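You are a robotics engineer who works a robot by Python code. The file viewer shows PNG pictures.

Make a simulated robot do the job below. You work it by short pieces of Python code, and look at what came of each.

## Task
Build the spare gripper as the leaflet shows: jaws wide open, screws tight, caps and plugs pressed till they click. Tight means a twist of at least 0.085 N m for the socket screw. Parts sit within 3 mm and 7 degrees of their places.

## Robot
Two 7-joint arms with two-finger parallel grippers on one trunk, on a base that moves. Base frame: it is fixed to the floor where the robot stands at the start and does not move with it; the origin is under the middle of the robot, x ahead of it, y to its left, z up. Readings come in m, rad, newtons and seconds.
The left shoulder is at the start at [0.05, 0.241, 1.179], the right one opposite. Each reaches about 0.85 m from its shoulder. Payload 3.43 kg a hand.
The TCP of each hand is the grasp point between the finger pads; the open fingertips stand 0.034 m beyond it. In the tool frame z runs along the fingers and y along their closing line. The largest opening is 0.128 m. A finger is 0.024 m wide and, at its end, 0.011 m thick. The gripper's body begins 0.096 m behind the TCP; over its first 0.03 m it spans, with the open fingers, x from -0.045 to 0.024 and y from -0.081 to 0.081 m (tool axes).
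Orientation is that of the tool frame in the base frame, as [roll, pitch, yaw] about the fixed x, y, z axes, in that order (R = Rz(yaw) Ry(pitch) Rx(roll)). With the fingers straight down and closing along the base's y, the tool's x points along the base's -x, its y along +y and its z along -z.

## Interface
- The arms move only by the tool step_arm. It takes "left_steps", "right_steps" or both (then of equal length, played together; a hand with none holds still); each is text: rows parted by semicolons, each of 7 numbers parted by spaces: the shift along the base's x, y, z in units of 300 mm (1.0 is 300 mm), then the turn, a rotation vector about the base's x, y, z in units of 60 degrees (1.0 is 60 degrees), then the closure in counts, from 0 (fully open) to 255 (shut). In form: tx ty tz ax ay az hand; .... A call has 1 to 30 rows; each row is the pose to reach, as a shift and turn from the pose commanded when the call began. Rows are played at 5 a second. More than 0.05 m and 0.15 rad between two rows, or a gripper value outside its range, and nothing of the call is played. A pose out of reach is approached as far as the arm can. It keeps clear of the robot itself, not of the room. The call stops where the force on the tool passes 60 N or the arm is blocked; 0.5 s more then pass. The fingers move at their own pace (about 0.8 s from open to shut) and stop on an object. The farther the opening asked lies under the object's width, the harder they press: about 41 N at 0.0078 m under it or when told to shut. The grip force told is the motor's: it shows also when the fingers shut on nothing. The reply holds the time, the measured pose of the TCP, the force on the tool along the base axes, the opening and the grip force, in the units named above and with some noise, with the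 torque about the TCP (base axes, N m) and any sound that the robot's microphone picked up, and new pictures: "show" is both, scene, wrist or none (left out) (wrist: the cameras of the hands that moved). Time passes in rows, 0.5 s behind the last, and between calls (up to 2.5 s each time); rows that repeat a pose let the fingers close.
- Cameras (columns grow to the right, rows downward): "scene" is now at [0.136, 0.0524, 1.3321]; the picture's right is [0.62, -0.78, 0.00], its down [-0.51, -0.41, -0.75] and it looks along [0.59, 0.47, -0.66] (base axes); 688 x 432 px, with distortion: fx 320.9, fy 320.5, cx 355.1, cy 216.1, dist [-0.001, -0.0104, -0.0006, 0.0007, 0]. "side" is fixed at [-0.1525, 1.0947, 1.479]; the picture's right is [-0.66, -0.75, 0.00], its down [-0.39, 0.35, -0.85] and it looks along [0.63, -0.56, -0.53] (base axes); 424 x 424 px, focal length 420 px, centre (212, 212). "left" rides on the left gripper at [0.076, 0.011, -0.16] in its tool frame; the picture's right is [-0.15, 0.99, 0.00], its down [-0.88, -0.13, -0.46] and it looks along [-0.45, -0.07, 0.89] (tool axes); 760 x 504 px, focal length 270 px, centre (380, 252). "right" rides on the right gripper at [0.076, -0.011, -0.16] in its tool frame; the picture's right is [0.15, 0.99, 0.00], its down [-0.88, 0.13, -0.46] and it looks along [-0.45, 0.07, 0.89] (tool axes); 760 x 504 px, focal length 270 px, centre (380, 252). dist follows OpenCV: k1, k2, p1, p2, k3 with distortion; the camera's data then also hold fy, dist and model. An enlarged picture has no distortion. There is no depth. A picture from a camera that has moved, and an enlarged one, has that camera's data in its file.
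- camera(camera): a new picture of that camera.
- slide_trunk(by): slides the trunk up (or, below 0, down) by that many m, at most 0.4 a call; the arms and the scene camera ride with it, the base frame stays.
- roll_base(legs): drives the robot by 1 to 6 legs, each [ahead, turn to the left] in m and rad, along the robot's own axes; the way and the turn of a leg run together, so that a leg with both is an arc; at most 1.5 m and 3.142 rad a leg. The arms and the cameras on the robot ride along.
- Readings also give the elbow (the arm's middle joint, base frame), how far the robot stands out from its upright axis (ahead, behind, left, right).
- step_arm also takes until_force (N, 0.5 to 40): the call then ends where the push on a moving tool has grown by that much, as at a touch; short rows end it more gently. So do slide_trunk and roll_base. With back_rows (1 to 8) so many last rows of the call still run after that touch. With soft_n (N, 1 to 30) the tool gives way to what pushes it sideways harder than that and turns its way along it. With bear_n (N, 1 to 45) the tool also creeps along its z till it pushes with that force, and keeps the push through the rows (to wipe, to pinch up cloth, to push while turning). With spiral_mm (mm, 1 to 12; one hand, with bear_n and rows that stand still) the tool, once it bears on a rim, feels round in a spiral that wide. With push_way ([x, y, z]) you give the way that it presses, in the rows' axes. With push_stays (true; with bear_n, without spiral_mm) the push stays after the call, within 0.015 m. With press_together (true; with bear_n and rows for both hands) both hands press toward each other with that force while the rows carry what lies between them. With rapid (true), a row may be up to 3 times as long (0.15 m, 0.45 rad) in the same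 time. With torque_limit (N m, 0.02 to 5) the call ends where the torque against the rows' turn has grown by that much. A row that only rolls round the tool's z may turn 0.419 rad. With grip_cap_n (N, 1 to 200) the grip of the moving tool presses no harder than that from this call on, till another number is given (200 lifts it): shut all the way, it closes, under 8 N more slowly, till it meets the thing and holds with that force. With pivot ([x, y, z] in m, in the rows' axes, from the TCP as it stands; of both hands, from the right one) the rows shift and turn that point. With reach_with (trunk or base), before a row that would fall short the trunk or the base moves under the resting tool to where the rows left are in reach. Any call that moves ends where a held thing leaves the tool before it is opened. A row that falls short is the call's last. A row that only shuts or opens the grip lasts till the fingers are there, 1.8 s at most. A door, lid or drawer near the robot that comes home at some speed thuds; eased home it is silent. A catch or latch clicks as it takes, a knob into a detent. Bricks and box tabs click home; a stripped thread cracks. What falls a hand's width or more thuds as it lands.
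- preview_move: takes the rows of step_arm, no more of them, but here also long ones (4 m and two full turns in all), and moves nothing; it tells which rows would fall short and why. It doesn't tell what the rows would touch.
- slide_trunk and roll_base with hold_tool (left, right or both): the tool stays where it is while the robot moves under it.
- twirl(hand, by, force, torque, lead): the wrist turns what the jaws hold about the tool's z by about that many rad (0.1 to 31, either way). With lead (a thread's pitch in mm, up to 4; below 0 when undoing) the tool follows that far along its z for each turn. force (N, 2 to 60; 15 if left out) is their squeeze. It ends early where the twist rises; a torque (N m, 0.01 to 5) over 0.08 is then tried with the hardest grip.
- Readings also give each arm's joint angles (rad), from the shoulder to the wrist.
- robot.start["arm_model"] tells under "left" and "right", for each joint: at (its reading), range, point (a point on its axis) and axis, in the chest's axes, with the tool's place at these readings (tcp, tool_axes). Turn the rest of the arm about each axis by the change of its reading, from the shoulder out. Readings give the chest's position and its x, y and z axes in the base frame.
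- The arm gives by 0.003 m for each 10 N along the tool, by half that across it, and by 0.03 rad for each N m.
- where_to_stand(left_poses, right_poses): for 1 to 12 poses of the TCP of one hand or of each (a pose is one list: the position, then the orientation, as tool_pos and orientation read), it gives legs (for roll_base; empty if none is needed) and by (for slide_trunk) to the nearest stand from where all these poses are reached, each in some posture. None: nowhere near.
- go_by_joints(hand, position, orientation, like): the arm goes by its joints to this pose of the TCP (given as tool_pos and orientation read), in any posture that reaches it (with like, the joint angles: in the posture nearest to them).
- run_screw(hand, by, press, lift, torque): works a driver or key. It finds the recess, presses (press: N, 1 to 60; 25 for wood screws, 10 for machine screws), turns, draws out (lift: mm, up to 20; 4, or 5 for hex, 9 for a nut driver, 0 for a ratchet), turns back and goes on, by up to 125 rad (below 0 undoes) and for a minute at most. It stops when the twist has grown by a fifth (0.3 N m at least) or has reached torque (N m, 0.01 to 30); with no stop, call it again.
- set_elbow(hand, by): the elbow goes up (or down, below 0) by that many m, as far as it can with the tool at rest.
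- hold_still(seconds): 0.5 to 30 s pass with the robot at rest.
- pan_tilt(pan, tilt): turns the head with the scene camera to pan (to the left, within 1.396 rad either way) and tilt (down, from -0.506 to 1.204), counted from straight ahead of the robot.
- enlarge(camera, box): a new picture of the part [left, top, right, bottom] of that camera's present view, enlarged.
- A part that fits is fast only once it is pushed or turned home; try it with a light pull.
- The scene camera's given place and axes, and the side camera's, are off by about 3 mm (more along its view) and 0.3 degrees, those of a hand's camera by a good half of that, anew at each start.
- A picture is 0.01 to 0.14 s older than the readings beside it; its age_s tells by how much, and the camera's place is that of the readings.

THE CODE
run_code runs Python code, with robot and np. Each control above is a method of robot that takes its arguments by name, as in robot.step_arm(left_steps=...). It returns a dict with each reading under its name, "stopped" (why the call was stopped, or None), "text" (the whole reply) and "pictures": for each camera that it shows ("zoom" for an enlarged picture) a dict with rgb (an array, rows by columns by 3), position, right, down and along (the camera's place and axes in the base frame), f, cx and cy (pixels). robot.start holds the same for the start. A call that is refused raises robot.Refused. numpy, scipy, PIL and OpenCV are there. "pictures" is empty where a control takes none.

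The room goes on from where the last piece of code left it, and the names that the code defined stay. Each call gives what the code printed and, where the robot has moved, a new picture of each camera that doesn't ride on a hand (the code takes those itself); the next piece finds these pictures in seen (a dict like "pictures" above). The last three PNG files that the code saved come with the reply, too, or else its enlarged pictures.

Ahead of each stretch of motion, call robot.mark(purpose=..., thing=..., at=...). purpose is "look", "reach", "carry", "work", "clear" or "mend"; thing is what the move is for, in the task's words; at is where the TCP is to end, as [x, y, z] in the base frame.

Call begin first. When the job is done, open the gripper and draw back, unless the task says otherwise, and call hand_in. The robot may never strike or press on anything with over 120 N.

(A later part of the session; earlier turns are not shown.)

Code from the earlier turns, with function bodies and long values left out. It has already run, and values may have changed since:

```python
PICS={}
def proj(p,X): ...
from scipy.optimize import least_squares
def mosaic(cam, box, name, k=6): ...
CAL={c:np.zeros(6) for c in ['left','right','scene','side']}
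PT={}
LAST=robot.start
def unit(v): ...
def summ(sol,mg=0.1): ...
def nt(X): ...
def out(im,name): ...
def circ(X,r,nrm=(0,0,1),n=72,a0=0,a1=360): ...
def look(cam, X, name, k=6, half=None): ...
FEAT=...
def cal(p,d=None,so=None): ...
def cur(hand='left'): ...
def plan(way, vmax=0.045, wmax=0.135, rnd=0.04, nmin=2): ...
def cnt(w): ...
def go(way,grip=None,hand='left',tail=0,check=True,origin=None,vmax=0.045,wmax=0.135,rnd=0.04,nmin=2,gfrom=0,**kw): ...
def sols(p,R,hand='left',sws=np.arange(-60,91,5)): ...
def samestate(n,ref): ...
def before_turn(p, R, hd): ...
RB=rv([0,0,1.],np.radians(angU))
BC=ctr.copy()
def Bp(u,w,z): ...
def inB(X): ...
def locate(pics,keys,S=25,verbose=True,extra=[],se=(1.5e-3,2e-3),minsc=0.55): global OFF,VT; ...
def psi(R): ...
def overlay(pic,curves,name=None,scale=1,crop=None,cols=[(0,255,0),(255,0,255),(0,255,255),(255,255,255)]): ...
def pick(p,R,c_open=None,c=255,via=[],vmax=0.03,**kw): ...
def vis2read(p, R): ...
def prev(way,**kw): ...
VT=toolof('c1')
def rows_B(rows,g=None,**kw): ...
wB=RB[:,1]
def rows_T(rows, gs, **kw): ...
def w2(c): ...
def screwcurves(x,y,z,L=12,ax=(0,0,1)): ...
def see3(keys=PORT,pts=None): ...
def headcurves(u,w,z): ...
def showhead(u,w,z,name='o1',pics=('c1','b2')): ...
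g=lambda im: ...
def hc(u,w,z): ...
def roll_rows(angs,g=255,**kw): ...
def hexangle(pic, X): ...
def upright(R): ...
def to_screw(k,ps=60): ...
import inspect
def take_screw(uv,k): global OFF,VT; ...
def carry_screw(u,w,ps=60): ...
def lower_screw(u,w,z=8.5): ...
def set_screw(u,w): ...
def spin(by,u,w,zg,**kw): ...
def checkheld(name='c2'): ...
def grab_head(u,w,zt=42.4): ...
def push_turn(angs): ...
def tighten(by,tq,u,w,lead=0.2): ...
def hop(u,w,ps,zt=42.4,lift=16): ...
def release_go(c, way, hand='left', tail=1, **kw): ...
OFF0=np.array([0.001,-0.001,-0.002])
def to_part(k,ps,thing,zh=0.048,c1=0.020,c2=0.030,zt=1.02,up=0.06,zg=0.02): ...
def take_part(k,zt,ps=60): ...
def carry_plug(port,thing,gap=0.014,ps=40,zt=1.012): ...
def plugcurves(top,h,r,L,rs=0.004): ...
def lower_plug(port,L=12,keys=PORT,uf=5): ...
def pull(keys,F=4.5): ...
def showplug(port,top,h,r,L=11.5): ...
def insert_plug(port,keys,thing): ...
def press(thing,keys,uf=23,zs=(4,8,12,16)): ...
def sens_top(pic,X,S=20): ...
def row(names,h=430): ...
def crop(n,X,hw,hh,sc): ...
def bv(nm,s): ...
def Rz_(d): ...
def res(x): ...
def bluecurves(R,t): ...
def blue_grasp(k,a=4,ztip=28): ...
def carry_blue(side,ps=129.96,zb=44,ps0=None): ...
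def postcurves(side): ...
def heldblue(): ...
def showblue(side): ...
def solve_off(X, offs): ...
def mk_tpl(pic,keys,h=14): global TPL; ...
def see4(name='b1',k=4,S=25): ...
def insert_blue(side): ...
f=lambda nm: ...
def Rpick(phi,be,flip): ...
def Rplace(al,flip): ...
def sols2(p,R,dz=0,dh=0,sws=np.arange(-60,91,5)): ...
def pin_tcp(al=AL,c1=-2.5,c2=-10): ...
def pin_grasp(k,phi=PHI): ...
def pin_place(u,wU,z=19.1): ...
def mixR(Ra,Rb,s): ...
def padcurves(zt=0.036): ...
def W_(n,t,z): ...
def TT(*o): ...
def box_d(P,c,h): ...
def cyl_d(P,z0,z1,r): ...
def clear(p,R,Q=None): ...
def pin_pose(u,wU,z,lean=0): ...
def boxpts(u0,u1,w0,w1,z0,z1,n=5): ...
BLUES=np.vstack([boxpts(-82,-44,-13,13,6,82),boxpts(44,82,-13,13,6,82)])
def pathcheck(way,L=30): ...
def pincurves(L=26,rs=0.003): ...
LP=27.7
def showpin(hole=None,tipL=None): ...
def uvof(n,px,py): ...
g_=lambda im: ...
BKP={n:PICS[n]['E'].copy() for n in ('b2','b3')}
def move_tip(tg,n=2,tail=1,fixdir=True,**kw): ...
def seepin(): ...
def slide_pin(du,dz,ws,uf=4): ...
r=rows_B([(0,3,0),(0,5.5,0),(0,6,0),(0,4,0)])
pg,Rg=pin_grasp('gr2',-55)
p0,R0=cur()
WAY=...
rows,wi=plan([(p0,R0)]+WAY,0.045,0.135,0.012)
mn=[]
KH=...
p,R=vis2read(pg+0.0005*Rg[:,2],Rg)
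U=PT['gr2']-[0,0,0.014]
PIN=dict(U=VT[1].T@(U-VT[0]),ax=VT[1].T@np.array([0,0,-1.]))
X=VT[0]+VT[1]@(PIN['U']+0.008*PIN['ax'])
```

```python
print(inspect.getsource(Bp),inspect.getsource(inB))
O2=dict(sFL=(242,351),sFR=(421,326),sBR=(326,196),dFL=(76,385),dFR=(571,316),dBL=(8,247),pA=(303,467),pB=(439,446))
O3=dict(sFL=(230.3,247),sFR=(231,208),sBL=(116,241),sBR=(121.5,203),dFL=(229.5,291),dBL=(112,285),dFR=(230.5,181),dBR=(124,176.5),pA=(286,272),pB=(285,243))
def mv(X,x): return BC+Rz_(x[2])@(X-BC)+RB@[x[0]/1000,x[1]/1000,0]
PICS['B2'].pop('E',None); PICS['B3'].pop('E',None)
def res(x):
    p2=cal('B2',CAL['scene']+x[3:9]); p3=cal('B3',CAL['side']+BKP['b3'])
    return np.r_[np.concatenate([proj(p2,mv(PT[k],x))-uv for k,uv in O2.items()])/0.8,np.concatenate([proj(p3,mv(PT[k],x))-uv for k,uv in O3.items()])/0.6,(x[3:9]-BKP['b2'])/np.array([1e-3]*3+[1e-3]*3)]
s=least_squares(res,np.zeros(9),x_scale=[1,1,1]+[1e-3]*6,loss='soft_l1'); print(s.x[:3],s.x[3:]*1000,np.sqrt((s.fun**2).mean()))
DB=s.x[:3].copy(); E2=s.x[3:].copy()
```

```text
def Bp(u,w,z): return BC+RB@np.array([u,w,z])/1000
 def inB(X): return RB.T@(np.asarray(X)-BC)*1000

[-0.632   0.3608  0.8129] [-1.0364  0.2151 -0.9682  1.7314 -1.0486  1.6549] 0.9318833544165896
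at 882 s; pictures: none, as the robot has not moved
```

```python
BODYK=[k for k in PT if np.linalg.norm(PT[k][:2]-BC[:2])<0.12]; print(BODYK)
for k in BODYK: PT[k]=mv(PT[k],DB)
BC=mv(BC,DB); RB=Rz_(DB[2])@RB; uB,wB=RB[:,0].copy(),RB[:,1].copy()
BLUES=np.vstack([boxpts(-82,-44,-13,13,6,82),boxpts(44,82,-13,13,6,82)])
PIN['U']=np.array([-0.0149,-0.0002,0.0398]); PIN['ax']=unit(PIN['ax']+[0,0.016,0]); held=PIN['U']+PIN['ax']*LP/1000
HOLE=np.array([-69.6,-12.3,20.1])
p0,R0=cur(); pe,Re=pin_pose(-69.6,-48,23,-3); pa,Ra=pin_pose(-115,-60,50,-3); OFF1=np.array([0.0025,0,-0.0025])
WAY=[(p0+[0,0,0.03],R0),(Bp(-270,10,95),mixR(R0,Ra,0.6)),(pa+OFF1,Ra),(pe+OFF1+[0,0,0.006]-0.003*wB,Re),(pe+OFF1,Re)]
rows=pathcheck(WAY,L=28)
```

```text
['A', 'B', 'S1', 'S2', 'cBL', 'cFL', 'cFR', 'dBL', 'dBR', 'dFL', 'dFR', 'hBL', 'hBR', 'hFL', 'hFR', 'pin', 'kFL', 'kFR', 'kBL', 'kBR', 'pB', 'pA', 'sFL', 'sFR', 'sBL', 'sBR', 'pS1', 'pS2']
19 rows
[-488.  107.   64.] tip [-461.  104.    3.] leaf 728 blue 378 low 36  s1w1:[-20,-20],[-10,-10],[0,0],[10,10],
[-474.  101.   79.] tip [-450.   99.   18.] leaf 713 blue 364 low 50  s1w1:[-20,-20],[-10,-10],[0,0],[10,10],
[-451.   90.   81.] tip [-431.   92.   18.] leaf 687 blue 341 low 48  s1w1:[-20,-20],[-10,-10],[0,0],[10,10],
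[-427.   80.   83.] tip [-412.   86.   19.] leaf 659 blue 315 low 47  s1w1:[-20,-20],[-10,-10],[0,0],[10,10],
[-404.   70.   85.] tip [-393.   79.   20.] leaf 621 blue 290 low 47  s1w1:[-20,-20],[-10,-10],[0,0],[10,10],
[-381.   59.   87.] tip [-373.   73.   22.] leaf 582 blue 265 low 47  s1w1:[-20,-20],[-10,-10],[0,0],[10,10],
[-357.   49.   88.] tip [-353.   67.   25.] leaf 544 blue 240 low 47  s1w1:[-20,-20],[-10,-10],[0,0],[10,10],
[-334.   38.   90.] tip [-333.   62.   28.] leaf 507 blue 217 low 48  s1w1:[-20,-20],[-10,-10],[0,0],[10,10],
[-310.   28.   92.] tip [-312.   56.   32.] leaf 470 blue 193 low 50  s0w1:[-20,-20] s0w0:[-20,-20] s1w1:[-20
[-287.   18.   94.] tip [-291.   51.   37.] leaf 433 blue 171 low 52  s0w1:[-20,-20] s0w0:[-20,-20] s1w1:[-20
[-263.    5.   94.] tip [-268.   43.   40.] leaf 393 blue 149 low 53  s0w1:[-20,-20] s0w0:[-20,-20] s1w1:[-20
[-238.  -11.   91.] tip [-243.   32.   41.] leaf 350 blue 126 low 51  s0w1:[-20,-20],[-10,-10] s0w0:[-20,-20]
[-212.  -27.   88.] tip [-218.   20.   42.] leaf 310 blue 103 low 47  s0w1:[-10,-10],[0,0] s0w0:[-10,-10],[0,
[-187.  -43.   85.] tip [-193.    8.   43.] leaf 270 blue 84 low 44  s0w1:[-10,-10],[0,0],[10,10],[20,20] s0
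[-162.  -59.   82.] tip [-166.   -4.   44.] leaf 231 blue 64 low 42  s0w1:[0,0],[10,10],[20,20],[30,30] s0w0
[-136.  -75.   78.] tip [-139.  -17.   46.] leaf 195 blue 50 low 40  s0w1:[10,10],[20,20],[30,30],[40,40] s0
[-109.  -88.   73.] tip [-110.  -28.   45.] leaf 161 blue 32 low 35  s0w1:[10,10],[20,20],[30,30],[40,40],[5
[-75. -82.  57.] tip [-76. -22.  29.] leaf 126 blue 10 low 19  s0w1:[10,10],[20,20],[30,30],[40,40],[5
[-67. -78.  49.] tip [-68. -18.  20.] leaf 118 blue 7 low 10  s0w1:[10,10],[20,20],[30,30],[40,40],[5
at 882 s; pictures: none, as the robot has not moved
```

```python
go(WAY,rnd=0.02,tail=1)
mosaic('left',[200,130,460,330],'b1',k=4); look('side',Bp(-60,-30,20),'b3'); look('scene',Bp(-35,-30,20),'b2')
locate('b1',['pA','pB'],S=25); PICS['b2']['E']=E2; PICS['b3']['E']=BKP['b3']
out(overlay('b1',[circ(PT[k],0.002,a1=359.9) for k in ('sFL','sFR','sBL','sBR','dFL','dBL')]),'o2')
showpin()
```

```text
t 886.0 stop: None | L [0.5993 0.0929 0.9737] psi 39.41 z [ 0.337  0.329 -0.882] F [0.1, -0.4, 0.8] T [-0.02, -0.02, -0.04] w 0.014 g 40.7 q [1.871, 0.592, -1.894, 1.929, -1.737, 1.691, -0.885]
    left joints allow a turn about the tool's z of : [2.094, -3.84]
locate left ['pA', 'pB'] rms 0.08 max 0.08 E [ 0.2  0.3 -1.1 -0.1 -0.1 -0.3]
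  tool [0.5986 0.0931 0.9753] inB [-70.21 -80.5   50.32] psi 39.36 z [ 0.3355  0.3293 -0.8826] OFF [ 0.7 -0.2 -1.6]
tip [-70.36 -20.98  22.01] U [-70.56 -48.68  22.15] axis [ 0.007  1.    -0.005] {'body': 122, 'flange': 150, 'wrist': 136, 'cam': 176}
at 886 s; pictures: scene, side, b2.png, o2.png, o1.png
```

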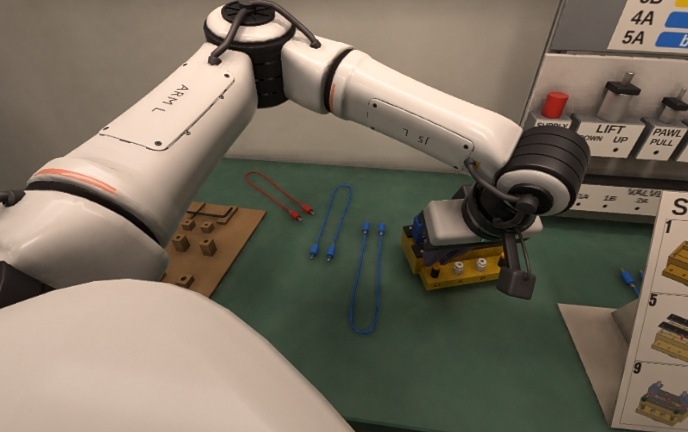

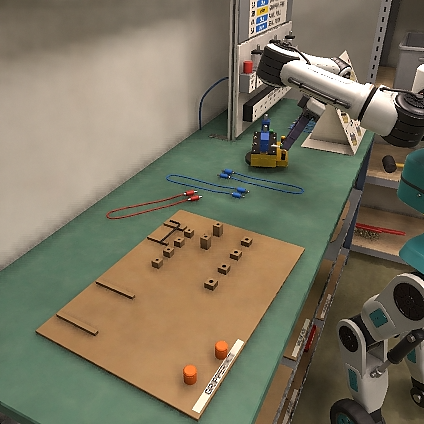

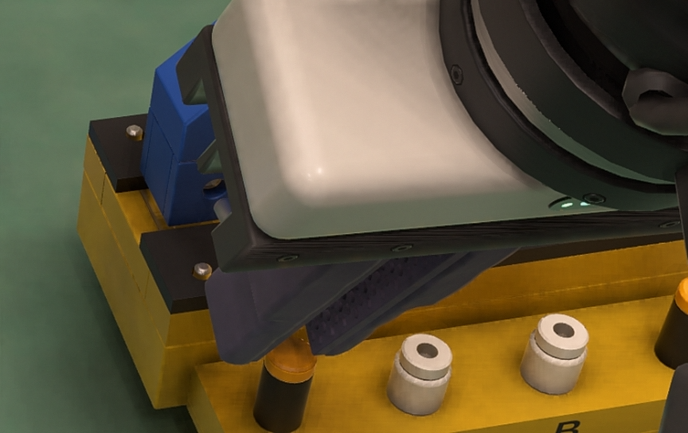

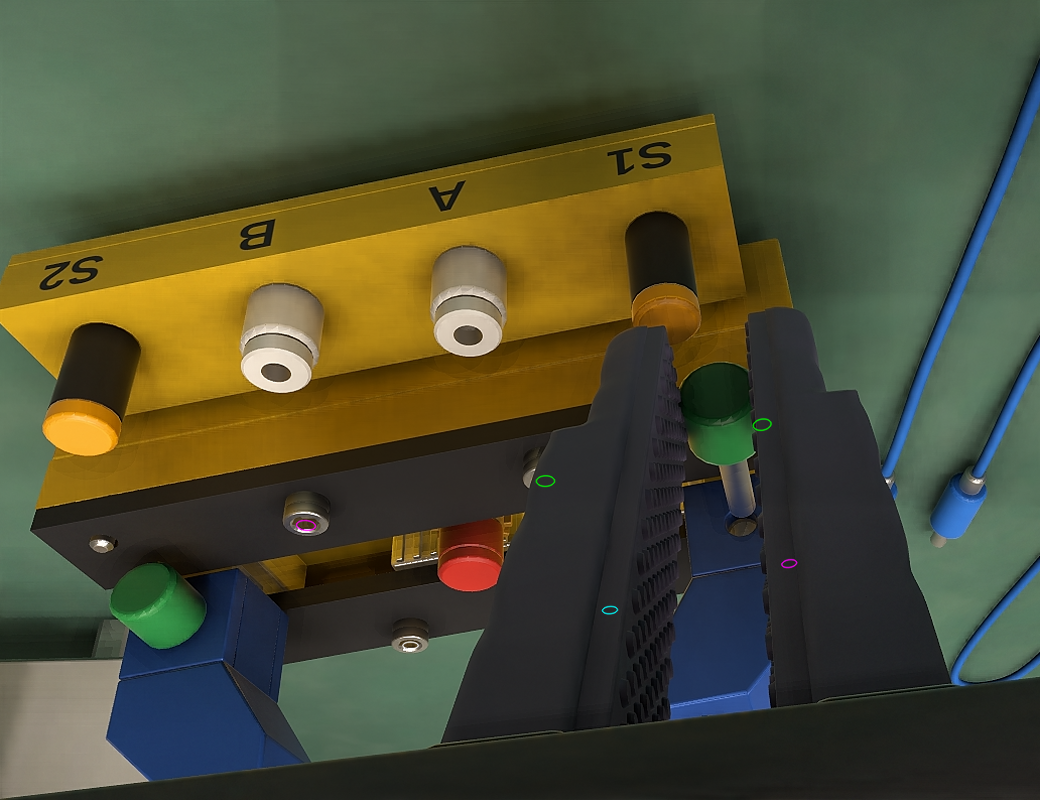

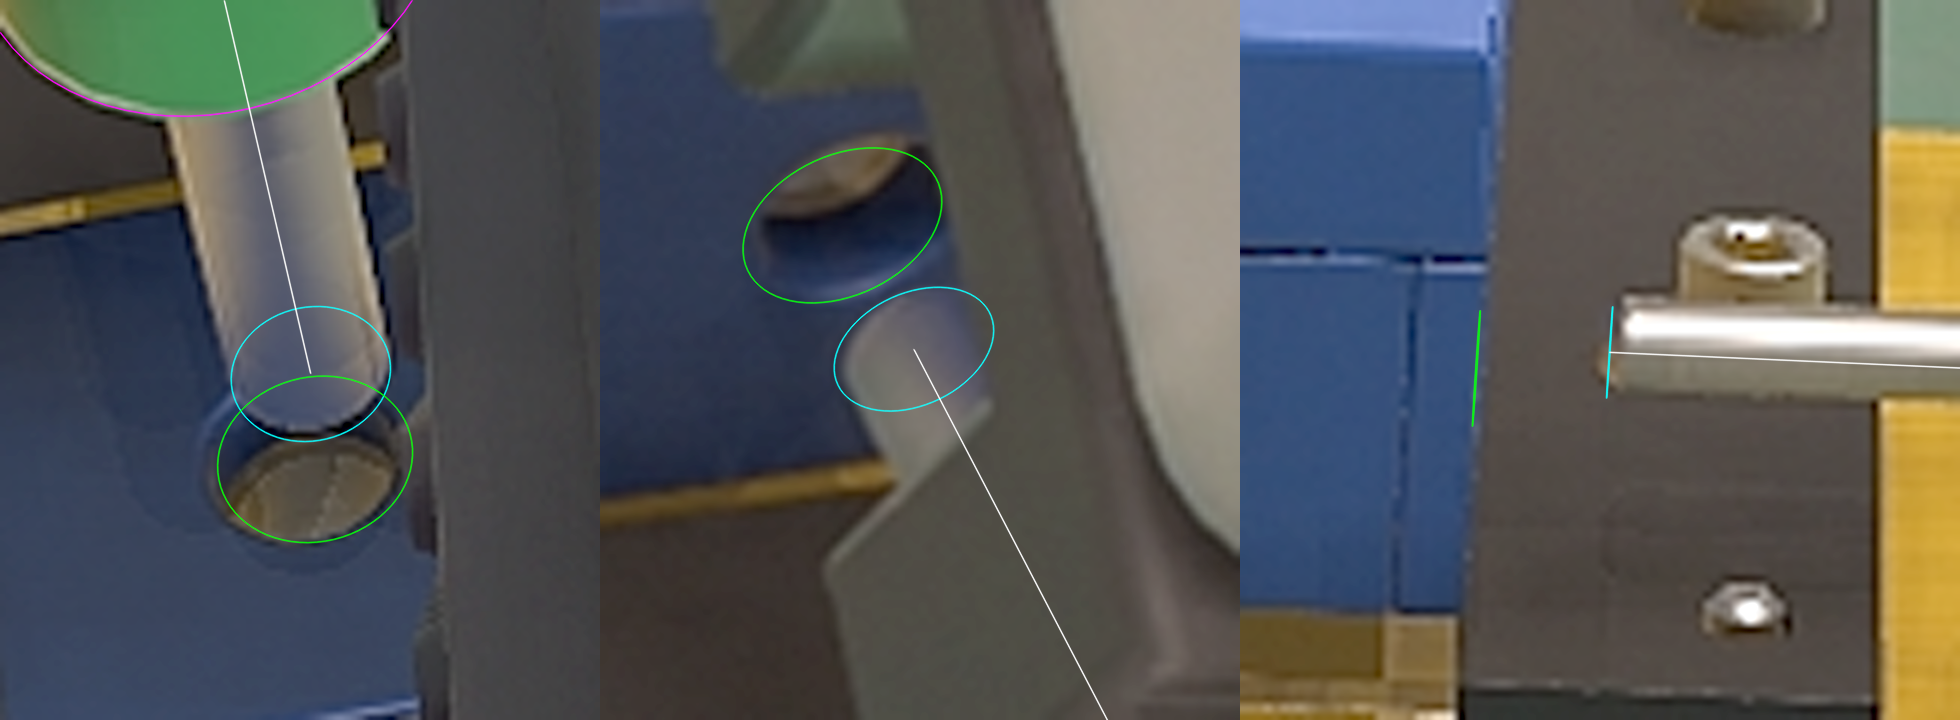

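```python
HOLE=np.array([-69.35,-12.5,20.4]); BKP['b2']=E2
mk_tpl('b1',['pA','pB','sFR','sBR','dFR'],h=20)
def seepin():
    see4(S=60); look('side',Bp(*HOLE)-0.017*wB,'b3'); look('scene',Bp(*HOLE)-0.017*wB-0.02*uB*np.sign(HOLE[0]),'b2')
    for n in ('b2','b3'): PICS[n]['E']=BKP[n]
    showpin()
move_tip(HOLE+[0,-3,0],fixdir=False); seepin()
```

```text
t 886.9 stop: None | L [0.6054 0.0955 0.972 ] psi 39.60 z [ 0.335  0.33  -0.883] F [-0.6, 0.3, 0.0] T [0.02, -0.02, 0.01] w 0.014 g 40.8 q [1.868, 0.602, -1.899, 1.918, -1.747, 1.684, -0.904]
    left joints allow a turn about the tool's z of : [2.094, -4.014]
['pA', 'pB', 'sFR', 'sBR', 'dFR'] held at [-69.48 -14.71  20.47] psi 39.48 z [-0.0307  0.4684 -0.883 ] read [-67.6 -73.8  47. ]
tip [-69.48 -14.71  20.47] U [-69.62 -42.41  20.63] axis [ 0.005  1.    -0.006] {'body': 122, 'flange': 150, 'wrist': 134, 'cam': 174}
at 887 s; pictures: scene, side, b3.png, b2.png, o1.png
```

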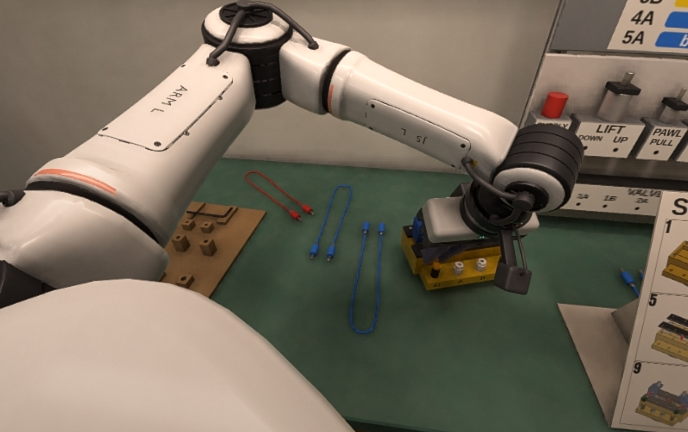

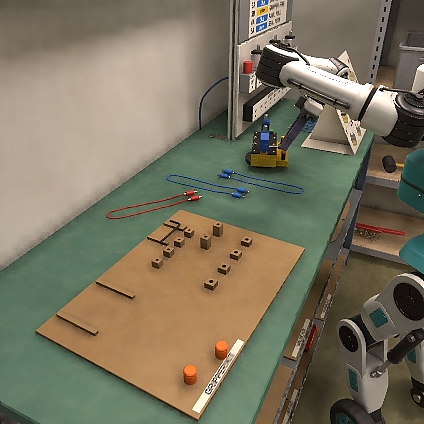

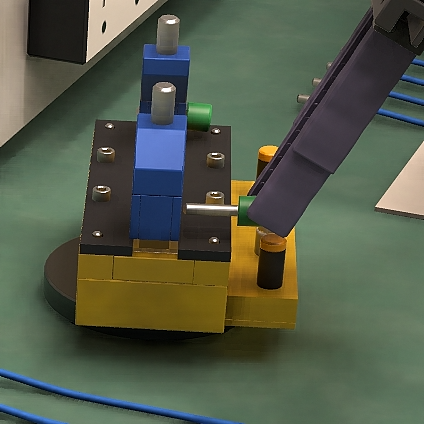

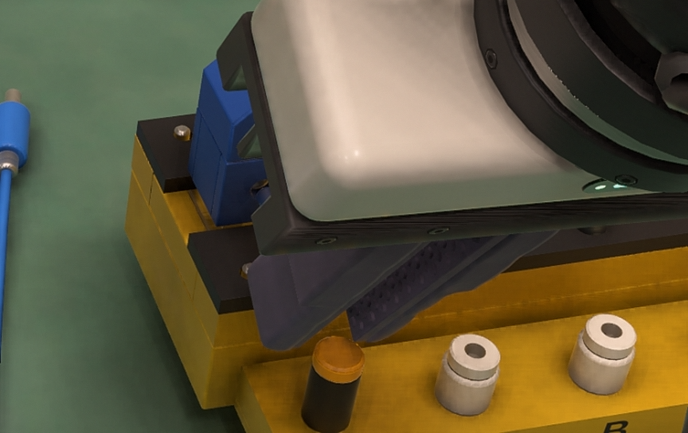

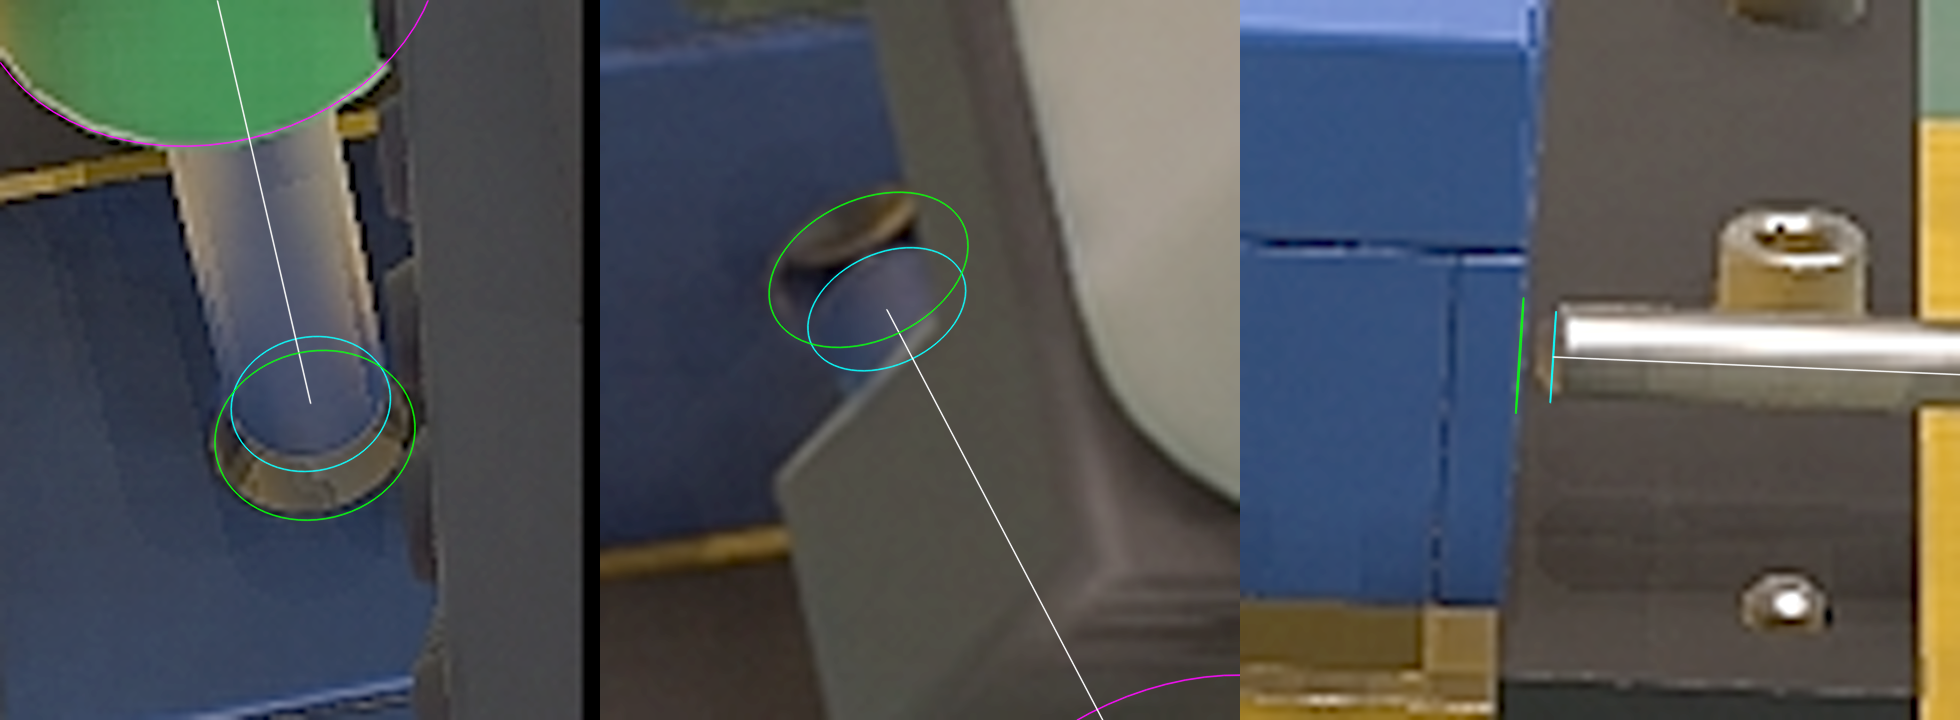

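```python
import inspect
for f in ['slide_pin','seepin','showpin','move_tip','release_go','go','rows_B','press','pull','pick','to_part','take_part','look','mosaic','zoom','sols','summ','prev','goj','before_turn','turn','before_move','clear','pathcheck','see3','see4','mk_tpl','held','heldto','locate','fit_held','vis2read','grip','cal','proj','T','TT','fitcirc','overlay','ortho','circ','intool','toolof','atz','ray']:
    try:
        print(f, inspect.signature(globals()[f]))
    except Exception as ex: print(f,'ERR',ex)
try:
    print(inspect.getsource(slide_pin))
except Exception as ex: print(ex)
print(cur()); print(PIN, HOLE)
```

```text
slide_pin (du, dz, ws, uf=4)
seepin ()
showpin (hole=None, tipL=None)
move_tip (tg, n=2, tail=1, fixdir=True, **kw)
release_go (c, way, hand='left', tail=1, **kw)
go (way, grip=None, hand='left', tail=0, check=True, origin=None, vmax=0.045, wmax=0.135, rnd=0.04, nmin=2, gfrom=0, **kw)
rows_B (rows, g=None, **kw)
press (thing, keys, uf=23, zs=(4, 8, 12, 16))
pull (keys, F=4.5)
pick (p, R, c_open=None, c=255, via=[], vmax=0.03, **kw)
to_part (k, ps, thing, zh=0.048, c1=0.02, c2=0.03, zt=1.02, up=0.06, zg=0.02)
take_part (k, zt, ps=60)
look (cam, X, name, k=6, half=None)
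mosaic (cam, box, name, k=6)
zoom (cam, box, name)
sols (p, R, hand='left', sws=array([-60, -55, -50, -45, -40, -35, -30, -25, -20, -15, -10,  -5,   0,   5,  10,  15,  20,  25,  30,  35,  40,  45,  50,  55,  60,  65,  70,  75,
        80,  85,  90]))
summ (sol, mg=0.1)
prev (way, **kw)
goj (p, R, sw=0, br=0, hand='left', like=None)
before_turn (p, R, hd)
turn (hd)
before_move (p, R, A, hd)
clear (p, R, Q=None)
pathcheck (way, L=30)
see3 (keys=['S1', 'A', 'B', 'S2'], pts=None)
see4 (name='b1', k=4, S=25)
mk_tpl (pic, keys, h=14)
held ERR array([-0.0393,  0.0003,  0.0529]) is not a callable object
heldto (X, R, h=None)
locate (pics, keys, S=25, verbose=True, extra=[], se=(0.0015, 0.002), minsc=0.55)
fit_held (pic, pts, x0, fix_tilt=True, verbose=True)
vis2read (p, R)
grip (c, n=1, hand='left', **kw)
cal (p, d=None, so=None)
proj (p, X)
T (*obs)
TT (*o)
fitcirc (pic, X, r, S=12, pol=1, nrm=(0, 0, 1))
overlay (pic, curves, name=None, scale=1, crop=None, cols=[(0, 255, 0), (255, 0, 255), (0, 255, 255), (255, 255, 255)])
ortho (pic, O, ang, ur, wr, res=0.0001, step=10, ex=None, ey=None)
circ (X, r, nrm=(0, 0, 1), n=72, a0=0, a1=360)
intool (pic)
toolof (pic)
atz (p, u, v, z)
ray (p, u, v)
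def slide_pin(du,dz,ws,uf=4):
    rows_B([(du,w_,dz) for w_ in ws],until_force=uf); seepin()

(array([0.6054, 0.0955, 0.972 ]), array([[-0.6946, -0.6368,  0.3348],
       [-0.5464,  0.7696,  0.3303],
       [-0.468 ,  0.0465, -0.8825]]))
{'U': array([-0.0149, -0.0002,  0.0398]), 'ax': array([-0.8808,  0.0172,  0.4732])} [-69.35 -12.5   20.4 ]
at 887 s; pictures: none, as the robot has not moved
```

```python
robot.mark(purpose='work',thing='green pin',at=[float(v) for v in cur()[0]+wB*0.0315])
slide_pin(0.1,0.1,[0.5,2.5,6,11,17,23,28,31.5],uf=4)
```

```text
t 889.0 stop: None | L [0.6294 0.1144 0.9717] psi 39.60 z [ 0.334  0.33  -0.883] F [-0.4, -0.1, -1.8] T [-0.05, 0.04, 0.04] w 0.014 g 40.9 q [1.868, 0.658, -1.911, 1.876, -1.775, 1.658, -0.995]
    left joints allow a turn about the tool's z of : [1.92, -4.014]
['sBR', 'dFR'] held at [-69.02  15.33  20.91] psi 39.44 z [-0.0315  0.4657 -0.8844] read [-66.3 -43.2  46.7]
tip [-69.02  15.33  20.91] U [-69.17 -12.36  21.15] axis [ 0.006  1.    -0.009] {'body': 131, 'flange': 154, 'wrist': 135, 'cam': 174}
at 889 s; pictures: scene, side, b3.png, b2.png, o1.png
```

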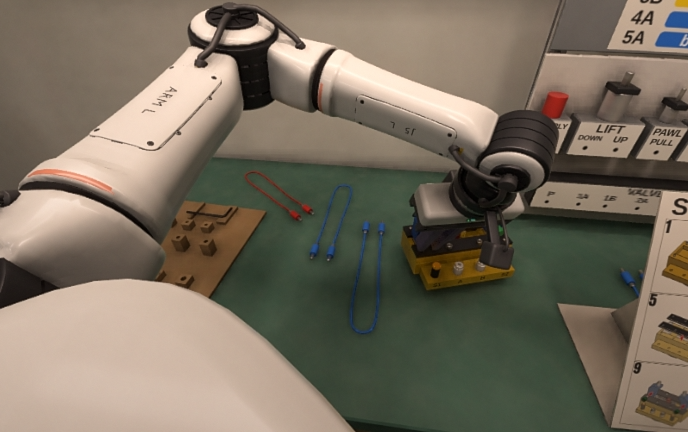

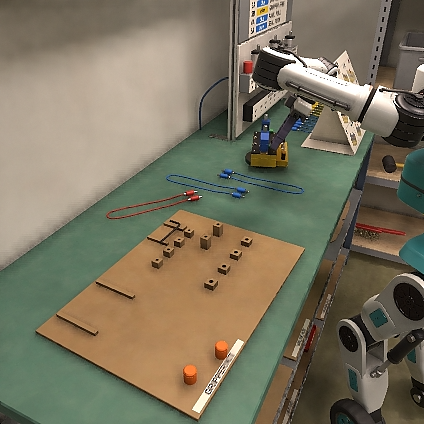

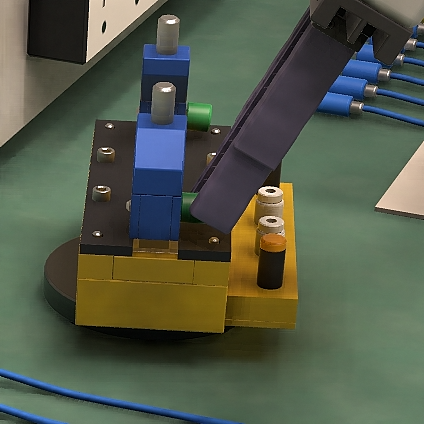

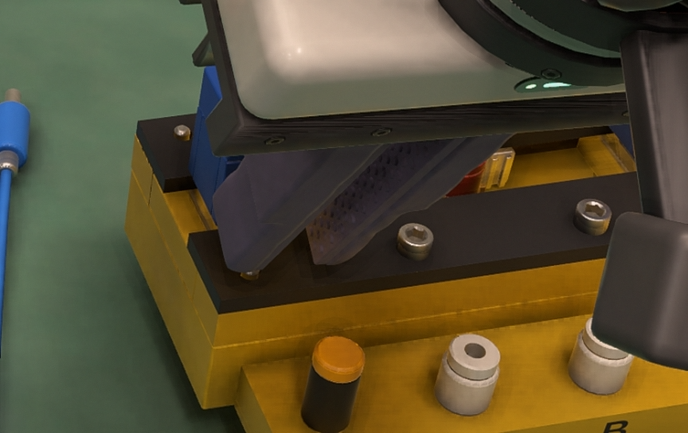

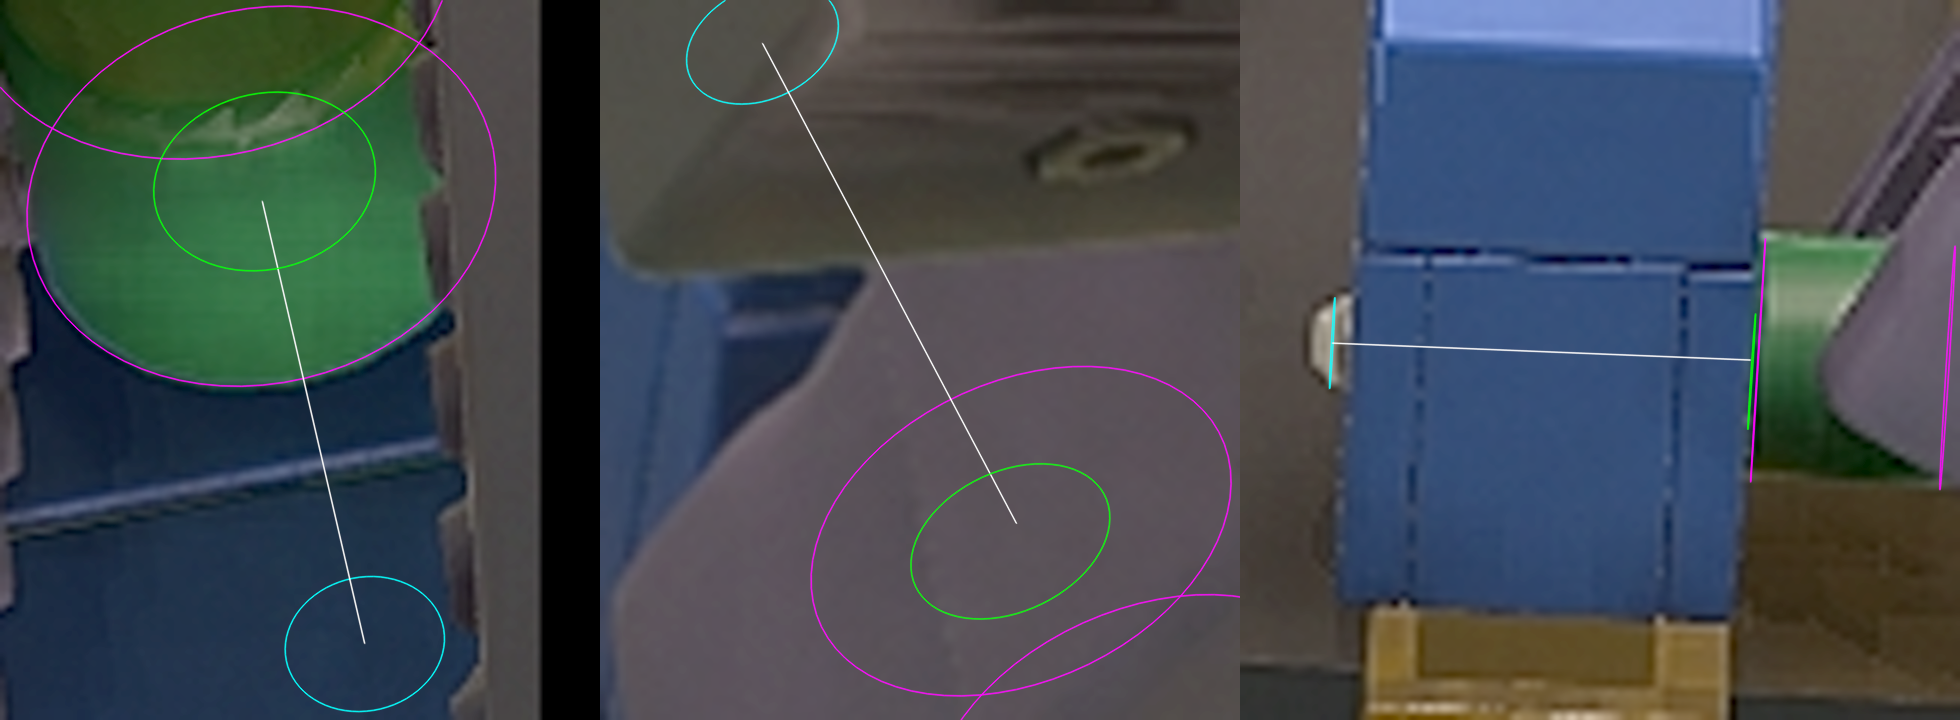

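```python
look('side',[PT['or1'],PT['or2']],'k3',k=6)
for k in ['or1','or2']:
    for ps in (40,60,90,120,150,180,210):
        print(k,ps,summ(sols(PT[k]+[0,0,0.018],ps)),'|',summ(sols(PT[k]+[0,0,0.12],ps)))
print(LAST['chest position'],LAST['trunk travel left (down, up)'],LAST['left_elbow'])
print([ (j['range']) for j in robot.start['arm_model']['left']['joints']] if 'joints' in robot.start['arm_model']['left'] else robot.start['arm_model']['left'])
```

```text
or1 40  s0w1:[-40,-40] s0w0:[-40,-40] s1w1:[-40,90] s1w0:[-40,70] |  s1w1:[-20,90] s1w0:[-20,65]
or1 60  s0w0:[-40,-40] s1w1:[70,90] s1w0:[-40,70] |  s1w1:[65,90] s1w0:[-20,65]
or1 90  s0w1:[-40,-40] s0w0:[-40,-40] s1w1:[-40,65] s1w0:[-40,70] |  s1w1:[-20,65] s1w0:[-20,65]
or1 120  s0w1:[-40,-40] s0w0:[-40,-40] s1w1:[-40,90] s1w0:[-40,70] |  s1w1:[-20,90] s1w0:[-20,65]
or1 150  s0w1:[-40,-40] s0w0:[-40,-40] s1w1:[-40,90] s1w0:[-40,70] |  s1w1:[-20,90] s1w0:[-20,65]
or1 180  s0w1:[-40,-40] s0w0:[-40,-40] s1w1:[-40,90] s1w0:[-40,70] |  s1w1:[-20,90] s1w0:[-20,65]
or1 210  s0w1:[-40,-40] s0w0:[-40,-40] s1w1:[-40,90] s1w0:[-40,70] |  s1w1:[-20,90] s1w0:[-20,65]
or2 40  s0w1:[-60,-55] s0w0:[-60,-55] s1w1:[-60,80] s1w0:[-60,65] |  s1w1:[-60,90] s1w0:[-60,65]
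or2 60  s0w1:[-60,-55] s0w0:[-60,-55] s1w1:[-60,80] s1w0:[-60,65] |  s1w1:[-60,90] s1w0:[-60,65]
or2 90  s0w0:[-60,-55] s1w1:[-10,15] s1w0:[-60,65] |  s1w0:[-60,65]
or2 120  s0w1:[-60,-55] s0w0:[-60,-55] s1w1:[-60,80] s1w0:[-60,65] |  s1w1:[-60,90] s1w0:[-60,65]
or2 150  s0w1:[-60,-55] s0w0:[-60,-55] s1w1:[-60,80] s1w0:[-60,65] |  s1w1:[-60,90] s1w0:[-60,65]
or2 180  s0w1:[-60,-55] s0w0:[-60,-55] s1w1:[-60,80] s1w0:[-60,65] |  s1w1:[-60,90] s1w0:[-60,65]
or2 210  s0w1:[-60,-55] s0w0:[-60,-55] s1w1:[-60,80] s1w0:[-60,65] |  s1w1:[-60,90] s1w0:[-60,65]
[0.0914, 0.0106, 1.1723] [-0.345, 0.056] [0.4905, 0.3263, 1.2411]
{'at': [0.2234, 2.2314, 0.52901, 2.13698, -0.59446, 1.73765, -2.37225], 'range': [[-1.15192, 2.96706], [-0.40143, 2.56563], [-2.56563, 2.56563], [0.03491, 2.51327], [-2.86234, 2.86234], [-2.00713, 2.00713], [-3.00197, 3.00197]], 'point': [[0.05, 0.1767, 0.0], [0.05, 0.2411, 0.0], [0.0374, 0.3146, 0.0556], [0.0229, 0.4797, 0.1971], [0.0968, 0.424, 0.2296], [0.2414, 0.2843, 0.2639], [0.2414, 0.2841, 0.2089]], 'axis': [[0.0, -1.0, 0.0], [0.9752, 0.0, 0.2215], [0.1359, -0.7896, -0.5984], [0.6431, 0.5298, -0.553], [-0.7089, 0.6849, -0.1683], [0.695, 0.719, -0.0012], [-0.0008, 0.0024, 1.0]], 'slides': [False, False, False, False, False, False, False], 'tcp': [0.2416, 0.2837, 0.0279], 'tool_axes': [[-1.0, -0.001, -0.0008], [-0.001, 1.0, -0.0024], [0.0008, -0.0024, -1.0]]}
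at 889 s; pictures: k3.png
```

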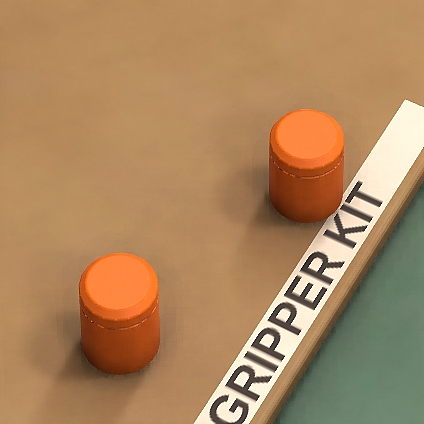

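```python
TPL_=Bp(-54.3,0,82); TPR_=Bp(54.3,0,82)
for hd in (-16.2,-12,-8,-4,0,4,8):
    print('hd',hd)
    for nm,X in [('or1',PT['or1']+[0,0,0.018]),('or2',PT['or2']+[0,0,0.018]),('L',TPL_+[0,0,0.045]),('R',TPR_+[0,0,0.045])]:
        ps=130 if nm[0]=='o' else 41
        print('   ',nm,summ(sols(*before_turn(X,ps,hd))))
```

```text
hd -16.2
    or1  s0w1:[-40,-40] s0w0:[-40,-40] s1w1:[-40,90] s1w0:[-40,70]
    or2  s0w1:[-60,-55] s0w0:[-60,-55] s1w1:[-60,80] s1w0:[-60,65]
    L  s0w1:[-10,35] s0w0:[-10,35] s1w1:[20,25] s1w0:[20,25]
    R  s0w1:[-20,45] s0w0:[-20,45]
hd -12
    or1  s0w1:[-35,-35] s0w0:[-35,-35] s1w1:[-35,90] s1w0:[-35,70]
    or2  s0w1:[-60,-40] s0w0:[-60,-40] s1w1:[-60,90] s1w0:[-60,65]
    L  s0w1:[-10,40] s0w0:[-10,40]
    R  s0w1:[-25,50] s0w0:[-25,50]
hd -8
    or1  s0w1:[-35,-30] s0w0:[-35,-30] s1w1:[-35,90] s1w0:[-35,70]
    or2  s0w1:[-60,-35] s0w0:[-60,-35] s1w1:[-60,90] s1w0:[-60,65]
    L  s0w1:[-15,45] s0w0:[-15,45]
    R  s0w1:[-60,50] s0w0:[-60,50]
hd -4
    or1  s0w1:[-35,-30] s0w0:[-35,-30] s1w1:[-35,90] s1w0:[-35,70]
    or2  s0w1:[-60,-25] s0w0:[-60,-25] s1w1:[-60,90] s1w0:[-60,70]
    L  s0w1:[-15,50] s0w0:[-15,50]
    R 
hd 0
    or1  s0w1:[-35,-25] s0w0:[-35,-25] s1w1:[-35,90] s1w0:[-35,70]
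    or2  s0w1:[-60,-20],[90,90] s0w0:[-60,-20] s1w1:[-55,90] s1w0:[-55,70]
    L  s0w1:[-15,55] s0w0:[-15,55]
    R 
hd 4
    or1  s0w1:[-35,-20],[90,90] s0w0:[-35,-20] s1w1:[-35,90] s1w0:[-35,70]
    or2  s0w1:[-60,-10],[75,90] s0w0:[-60,-10] s1w1:[-40,90] s1w0:[-40,70]
    L  s0w1:[-20,55] s0w0:[-20,55]
    R 
hd 8
    or1  s0w1:[-35,-15],[80,90] s0w0:[-35,-15] s1w1:[-35,90] s1w0:[-35,70]
    or2  s0w1:[-60,-5],[65,90] s0w0:[-60,-5],[65,70] s1w1:[-15,90] s1w0:[-15,70]
    L  s0w1:[-25,55] s0w0:[-25,55]
    R
at 889 s; pictures: none, as the robot has not moved
```

```python
ims=[]
for k in ['or1','or2']:
    X=PT[k]; ims.append(overlay('k3',[circ(X,0.0085),circ(X-[0,0,0.002],0.0105),circ(np.r_[X[:2],0.8693],0.0105)],scale=5,crop=(X-[0,0,0.012],70,85)))
out(np.hstack(ims),'o1')
HD=8
p0,R0=cur(); Bv=lambda *a:RB@np.array(a)/1000
pt,Rt=before_turn(PT['or1']+OFF0+[0,0,0.095],120,HD)
way=[(p0+Bv(0,-3,24),R0),(p0+Bv(-12,-21,68),R0),(pt,Rt)]
rows,wi=plan([(p0,R0)]+way,0.045,0.135,0.02); print(len(rows),pt,psi(Rt))
for p,R in rows:
    fc=[p+R@np.array([x_,y_,z_]) for x_ in (-0.012,0,0.012) for y_ in (-0.024,-0.013,0.013,0.024) for z_ in (0.036,0.02,0)]
    print(inB(p).round(0),nt(p).round(3),'blue',round(1000*min(np.linalg.norm(BLUES-q,axis=1).min() for q in fc)),summ(sols(p,R))[:40])
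eq=lambda X,ps:before_turn(X,ps,HD)
prev(way+[eq(PT['or1']+[0,0,0.02],120),eq(PT['or1']+[0,0,0.10],120),eq([0.5,0.42,1.07],80),eq(TPL_+[0,0,0.07],41),eq(TPL_+[0,0,0.02],41),eq(TPL_+[0,0,0.07],41),eq([0.5,0.42,1.07],80),eq(PT['or2']+[0,0,0.1],120),eq(PT['or2']+[0,0,0.02],120)])
```

```text
16 [0.4989 0.6429 0.9857] 95.81771594537304
[-66. -45.  61.] [ 0.623 -0.135  0.986] blue 5  s0w1:[0,45] s0w0:[0,45]
[-74. -57.  98.] [ 0.61  -0.131  1.023] blue 17  s0w1:[5,50] s0w0:[5,50]
[-99. -53. 112.] [ 0.606 -0.106  1.037] blue 13  s0w1:[10,45] s0w0:[10,45] s1w1:[20,20] 
[-136.  -32.  108.] [ 0.615 -0.064  1.033] blue 32  s0w1:[5,35] s0w0:[5,35] s1w1:[15,35] s1
[-173.  -11.  104.] [ 0.623 -0.023  1.029] blue 67  s0w1:[0,30] s0w0:[0,30] s1w1:[10,40] s1
[-210.   10.  100.] [0.631 0.019 1.025] blue 103  s0w1:[0,20] s0w0:[0,20] s1w1:[5,45] s1w
[-247.   31.   95.] [0.639 0.061 1.02 ] blue 140  s0w1:[-5,10] s0w0:[-5,10] s1w1:[5,50] s
[-284.   52.   91.] [0.647 0.103 1.016] blue 179  s0w1:[-5,0] s0w0:[-5,0] s1w1:[0,50] s1w
[-321.   73.   87.] [0.655 0.144 1.012] blue 221  s0w1:[-10,-10] s0w0:[-10,-10] s1w1:[-10
[-358.   94.   83.] [0.664 0.186 1.008] blue 263  s0w1:[90,90] s1w1:[-10,55] s1w0:[-10,55
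[-395.  115.   79.] [0.672 0.228 1.004] blue 306  s0w1:[90,90] s1w1:[-15,55] s1w0:[-15,55
[-432.  136.   74.] [0.68  0.27  0.999] blue 349  s0w1:[90,90] s1w1:[-15,60] s1w0:[-15,60
[-469.  156.   70.] [0.688 0.311 0.995] blue 392  s0w1:[-20,-20],[90,90] s0w0:[-20,-20] s
[-506.  177.   66.] [0.696 0.353 0.991] blue 436  s0w1:[90,90] s1w1:[-20,80] s1w0:[-20,70
[-540.  196.   62.] [0.704 0.391 0.987] blue 476  s0w1:[85,90] s1w1:[-20,90] s1w0:[-20,70
[-552.  203.   61.] [0.706 0.404 0.986] blue 490  s0w1:[85,90] s1w1:[-20,90] s1w0:[-20,70
every row is in reach
at 889 s; pictures: scene, side, o1.png
```

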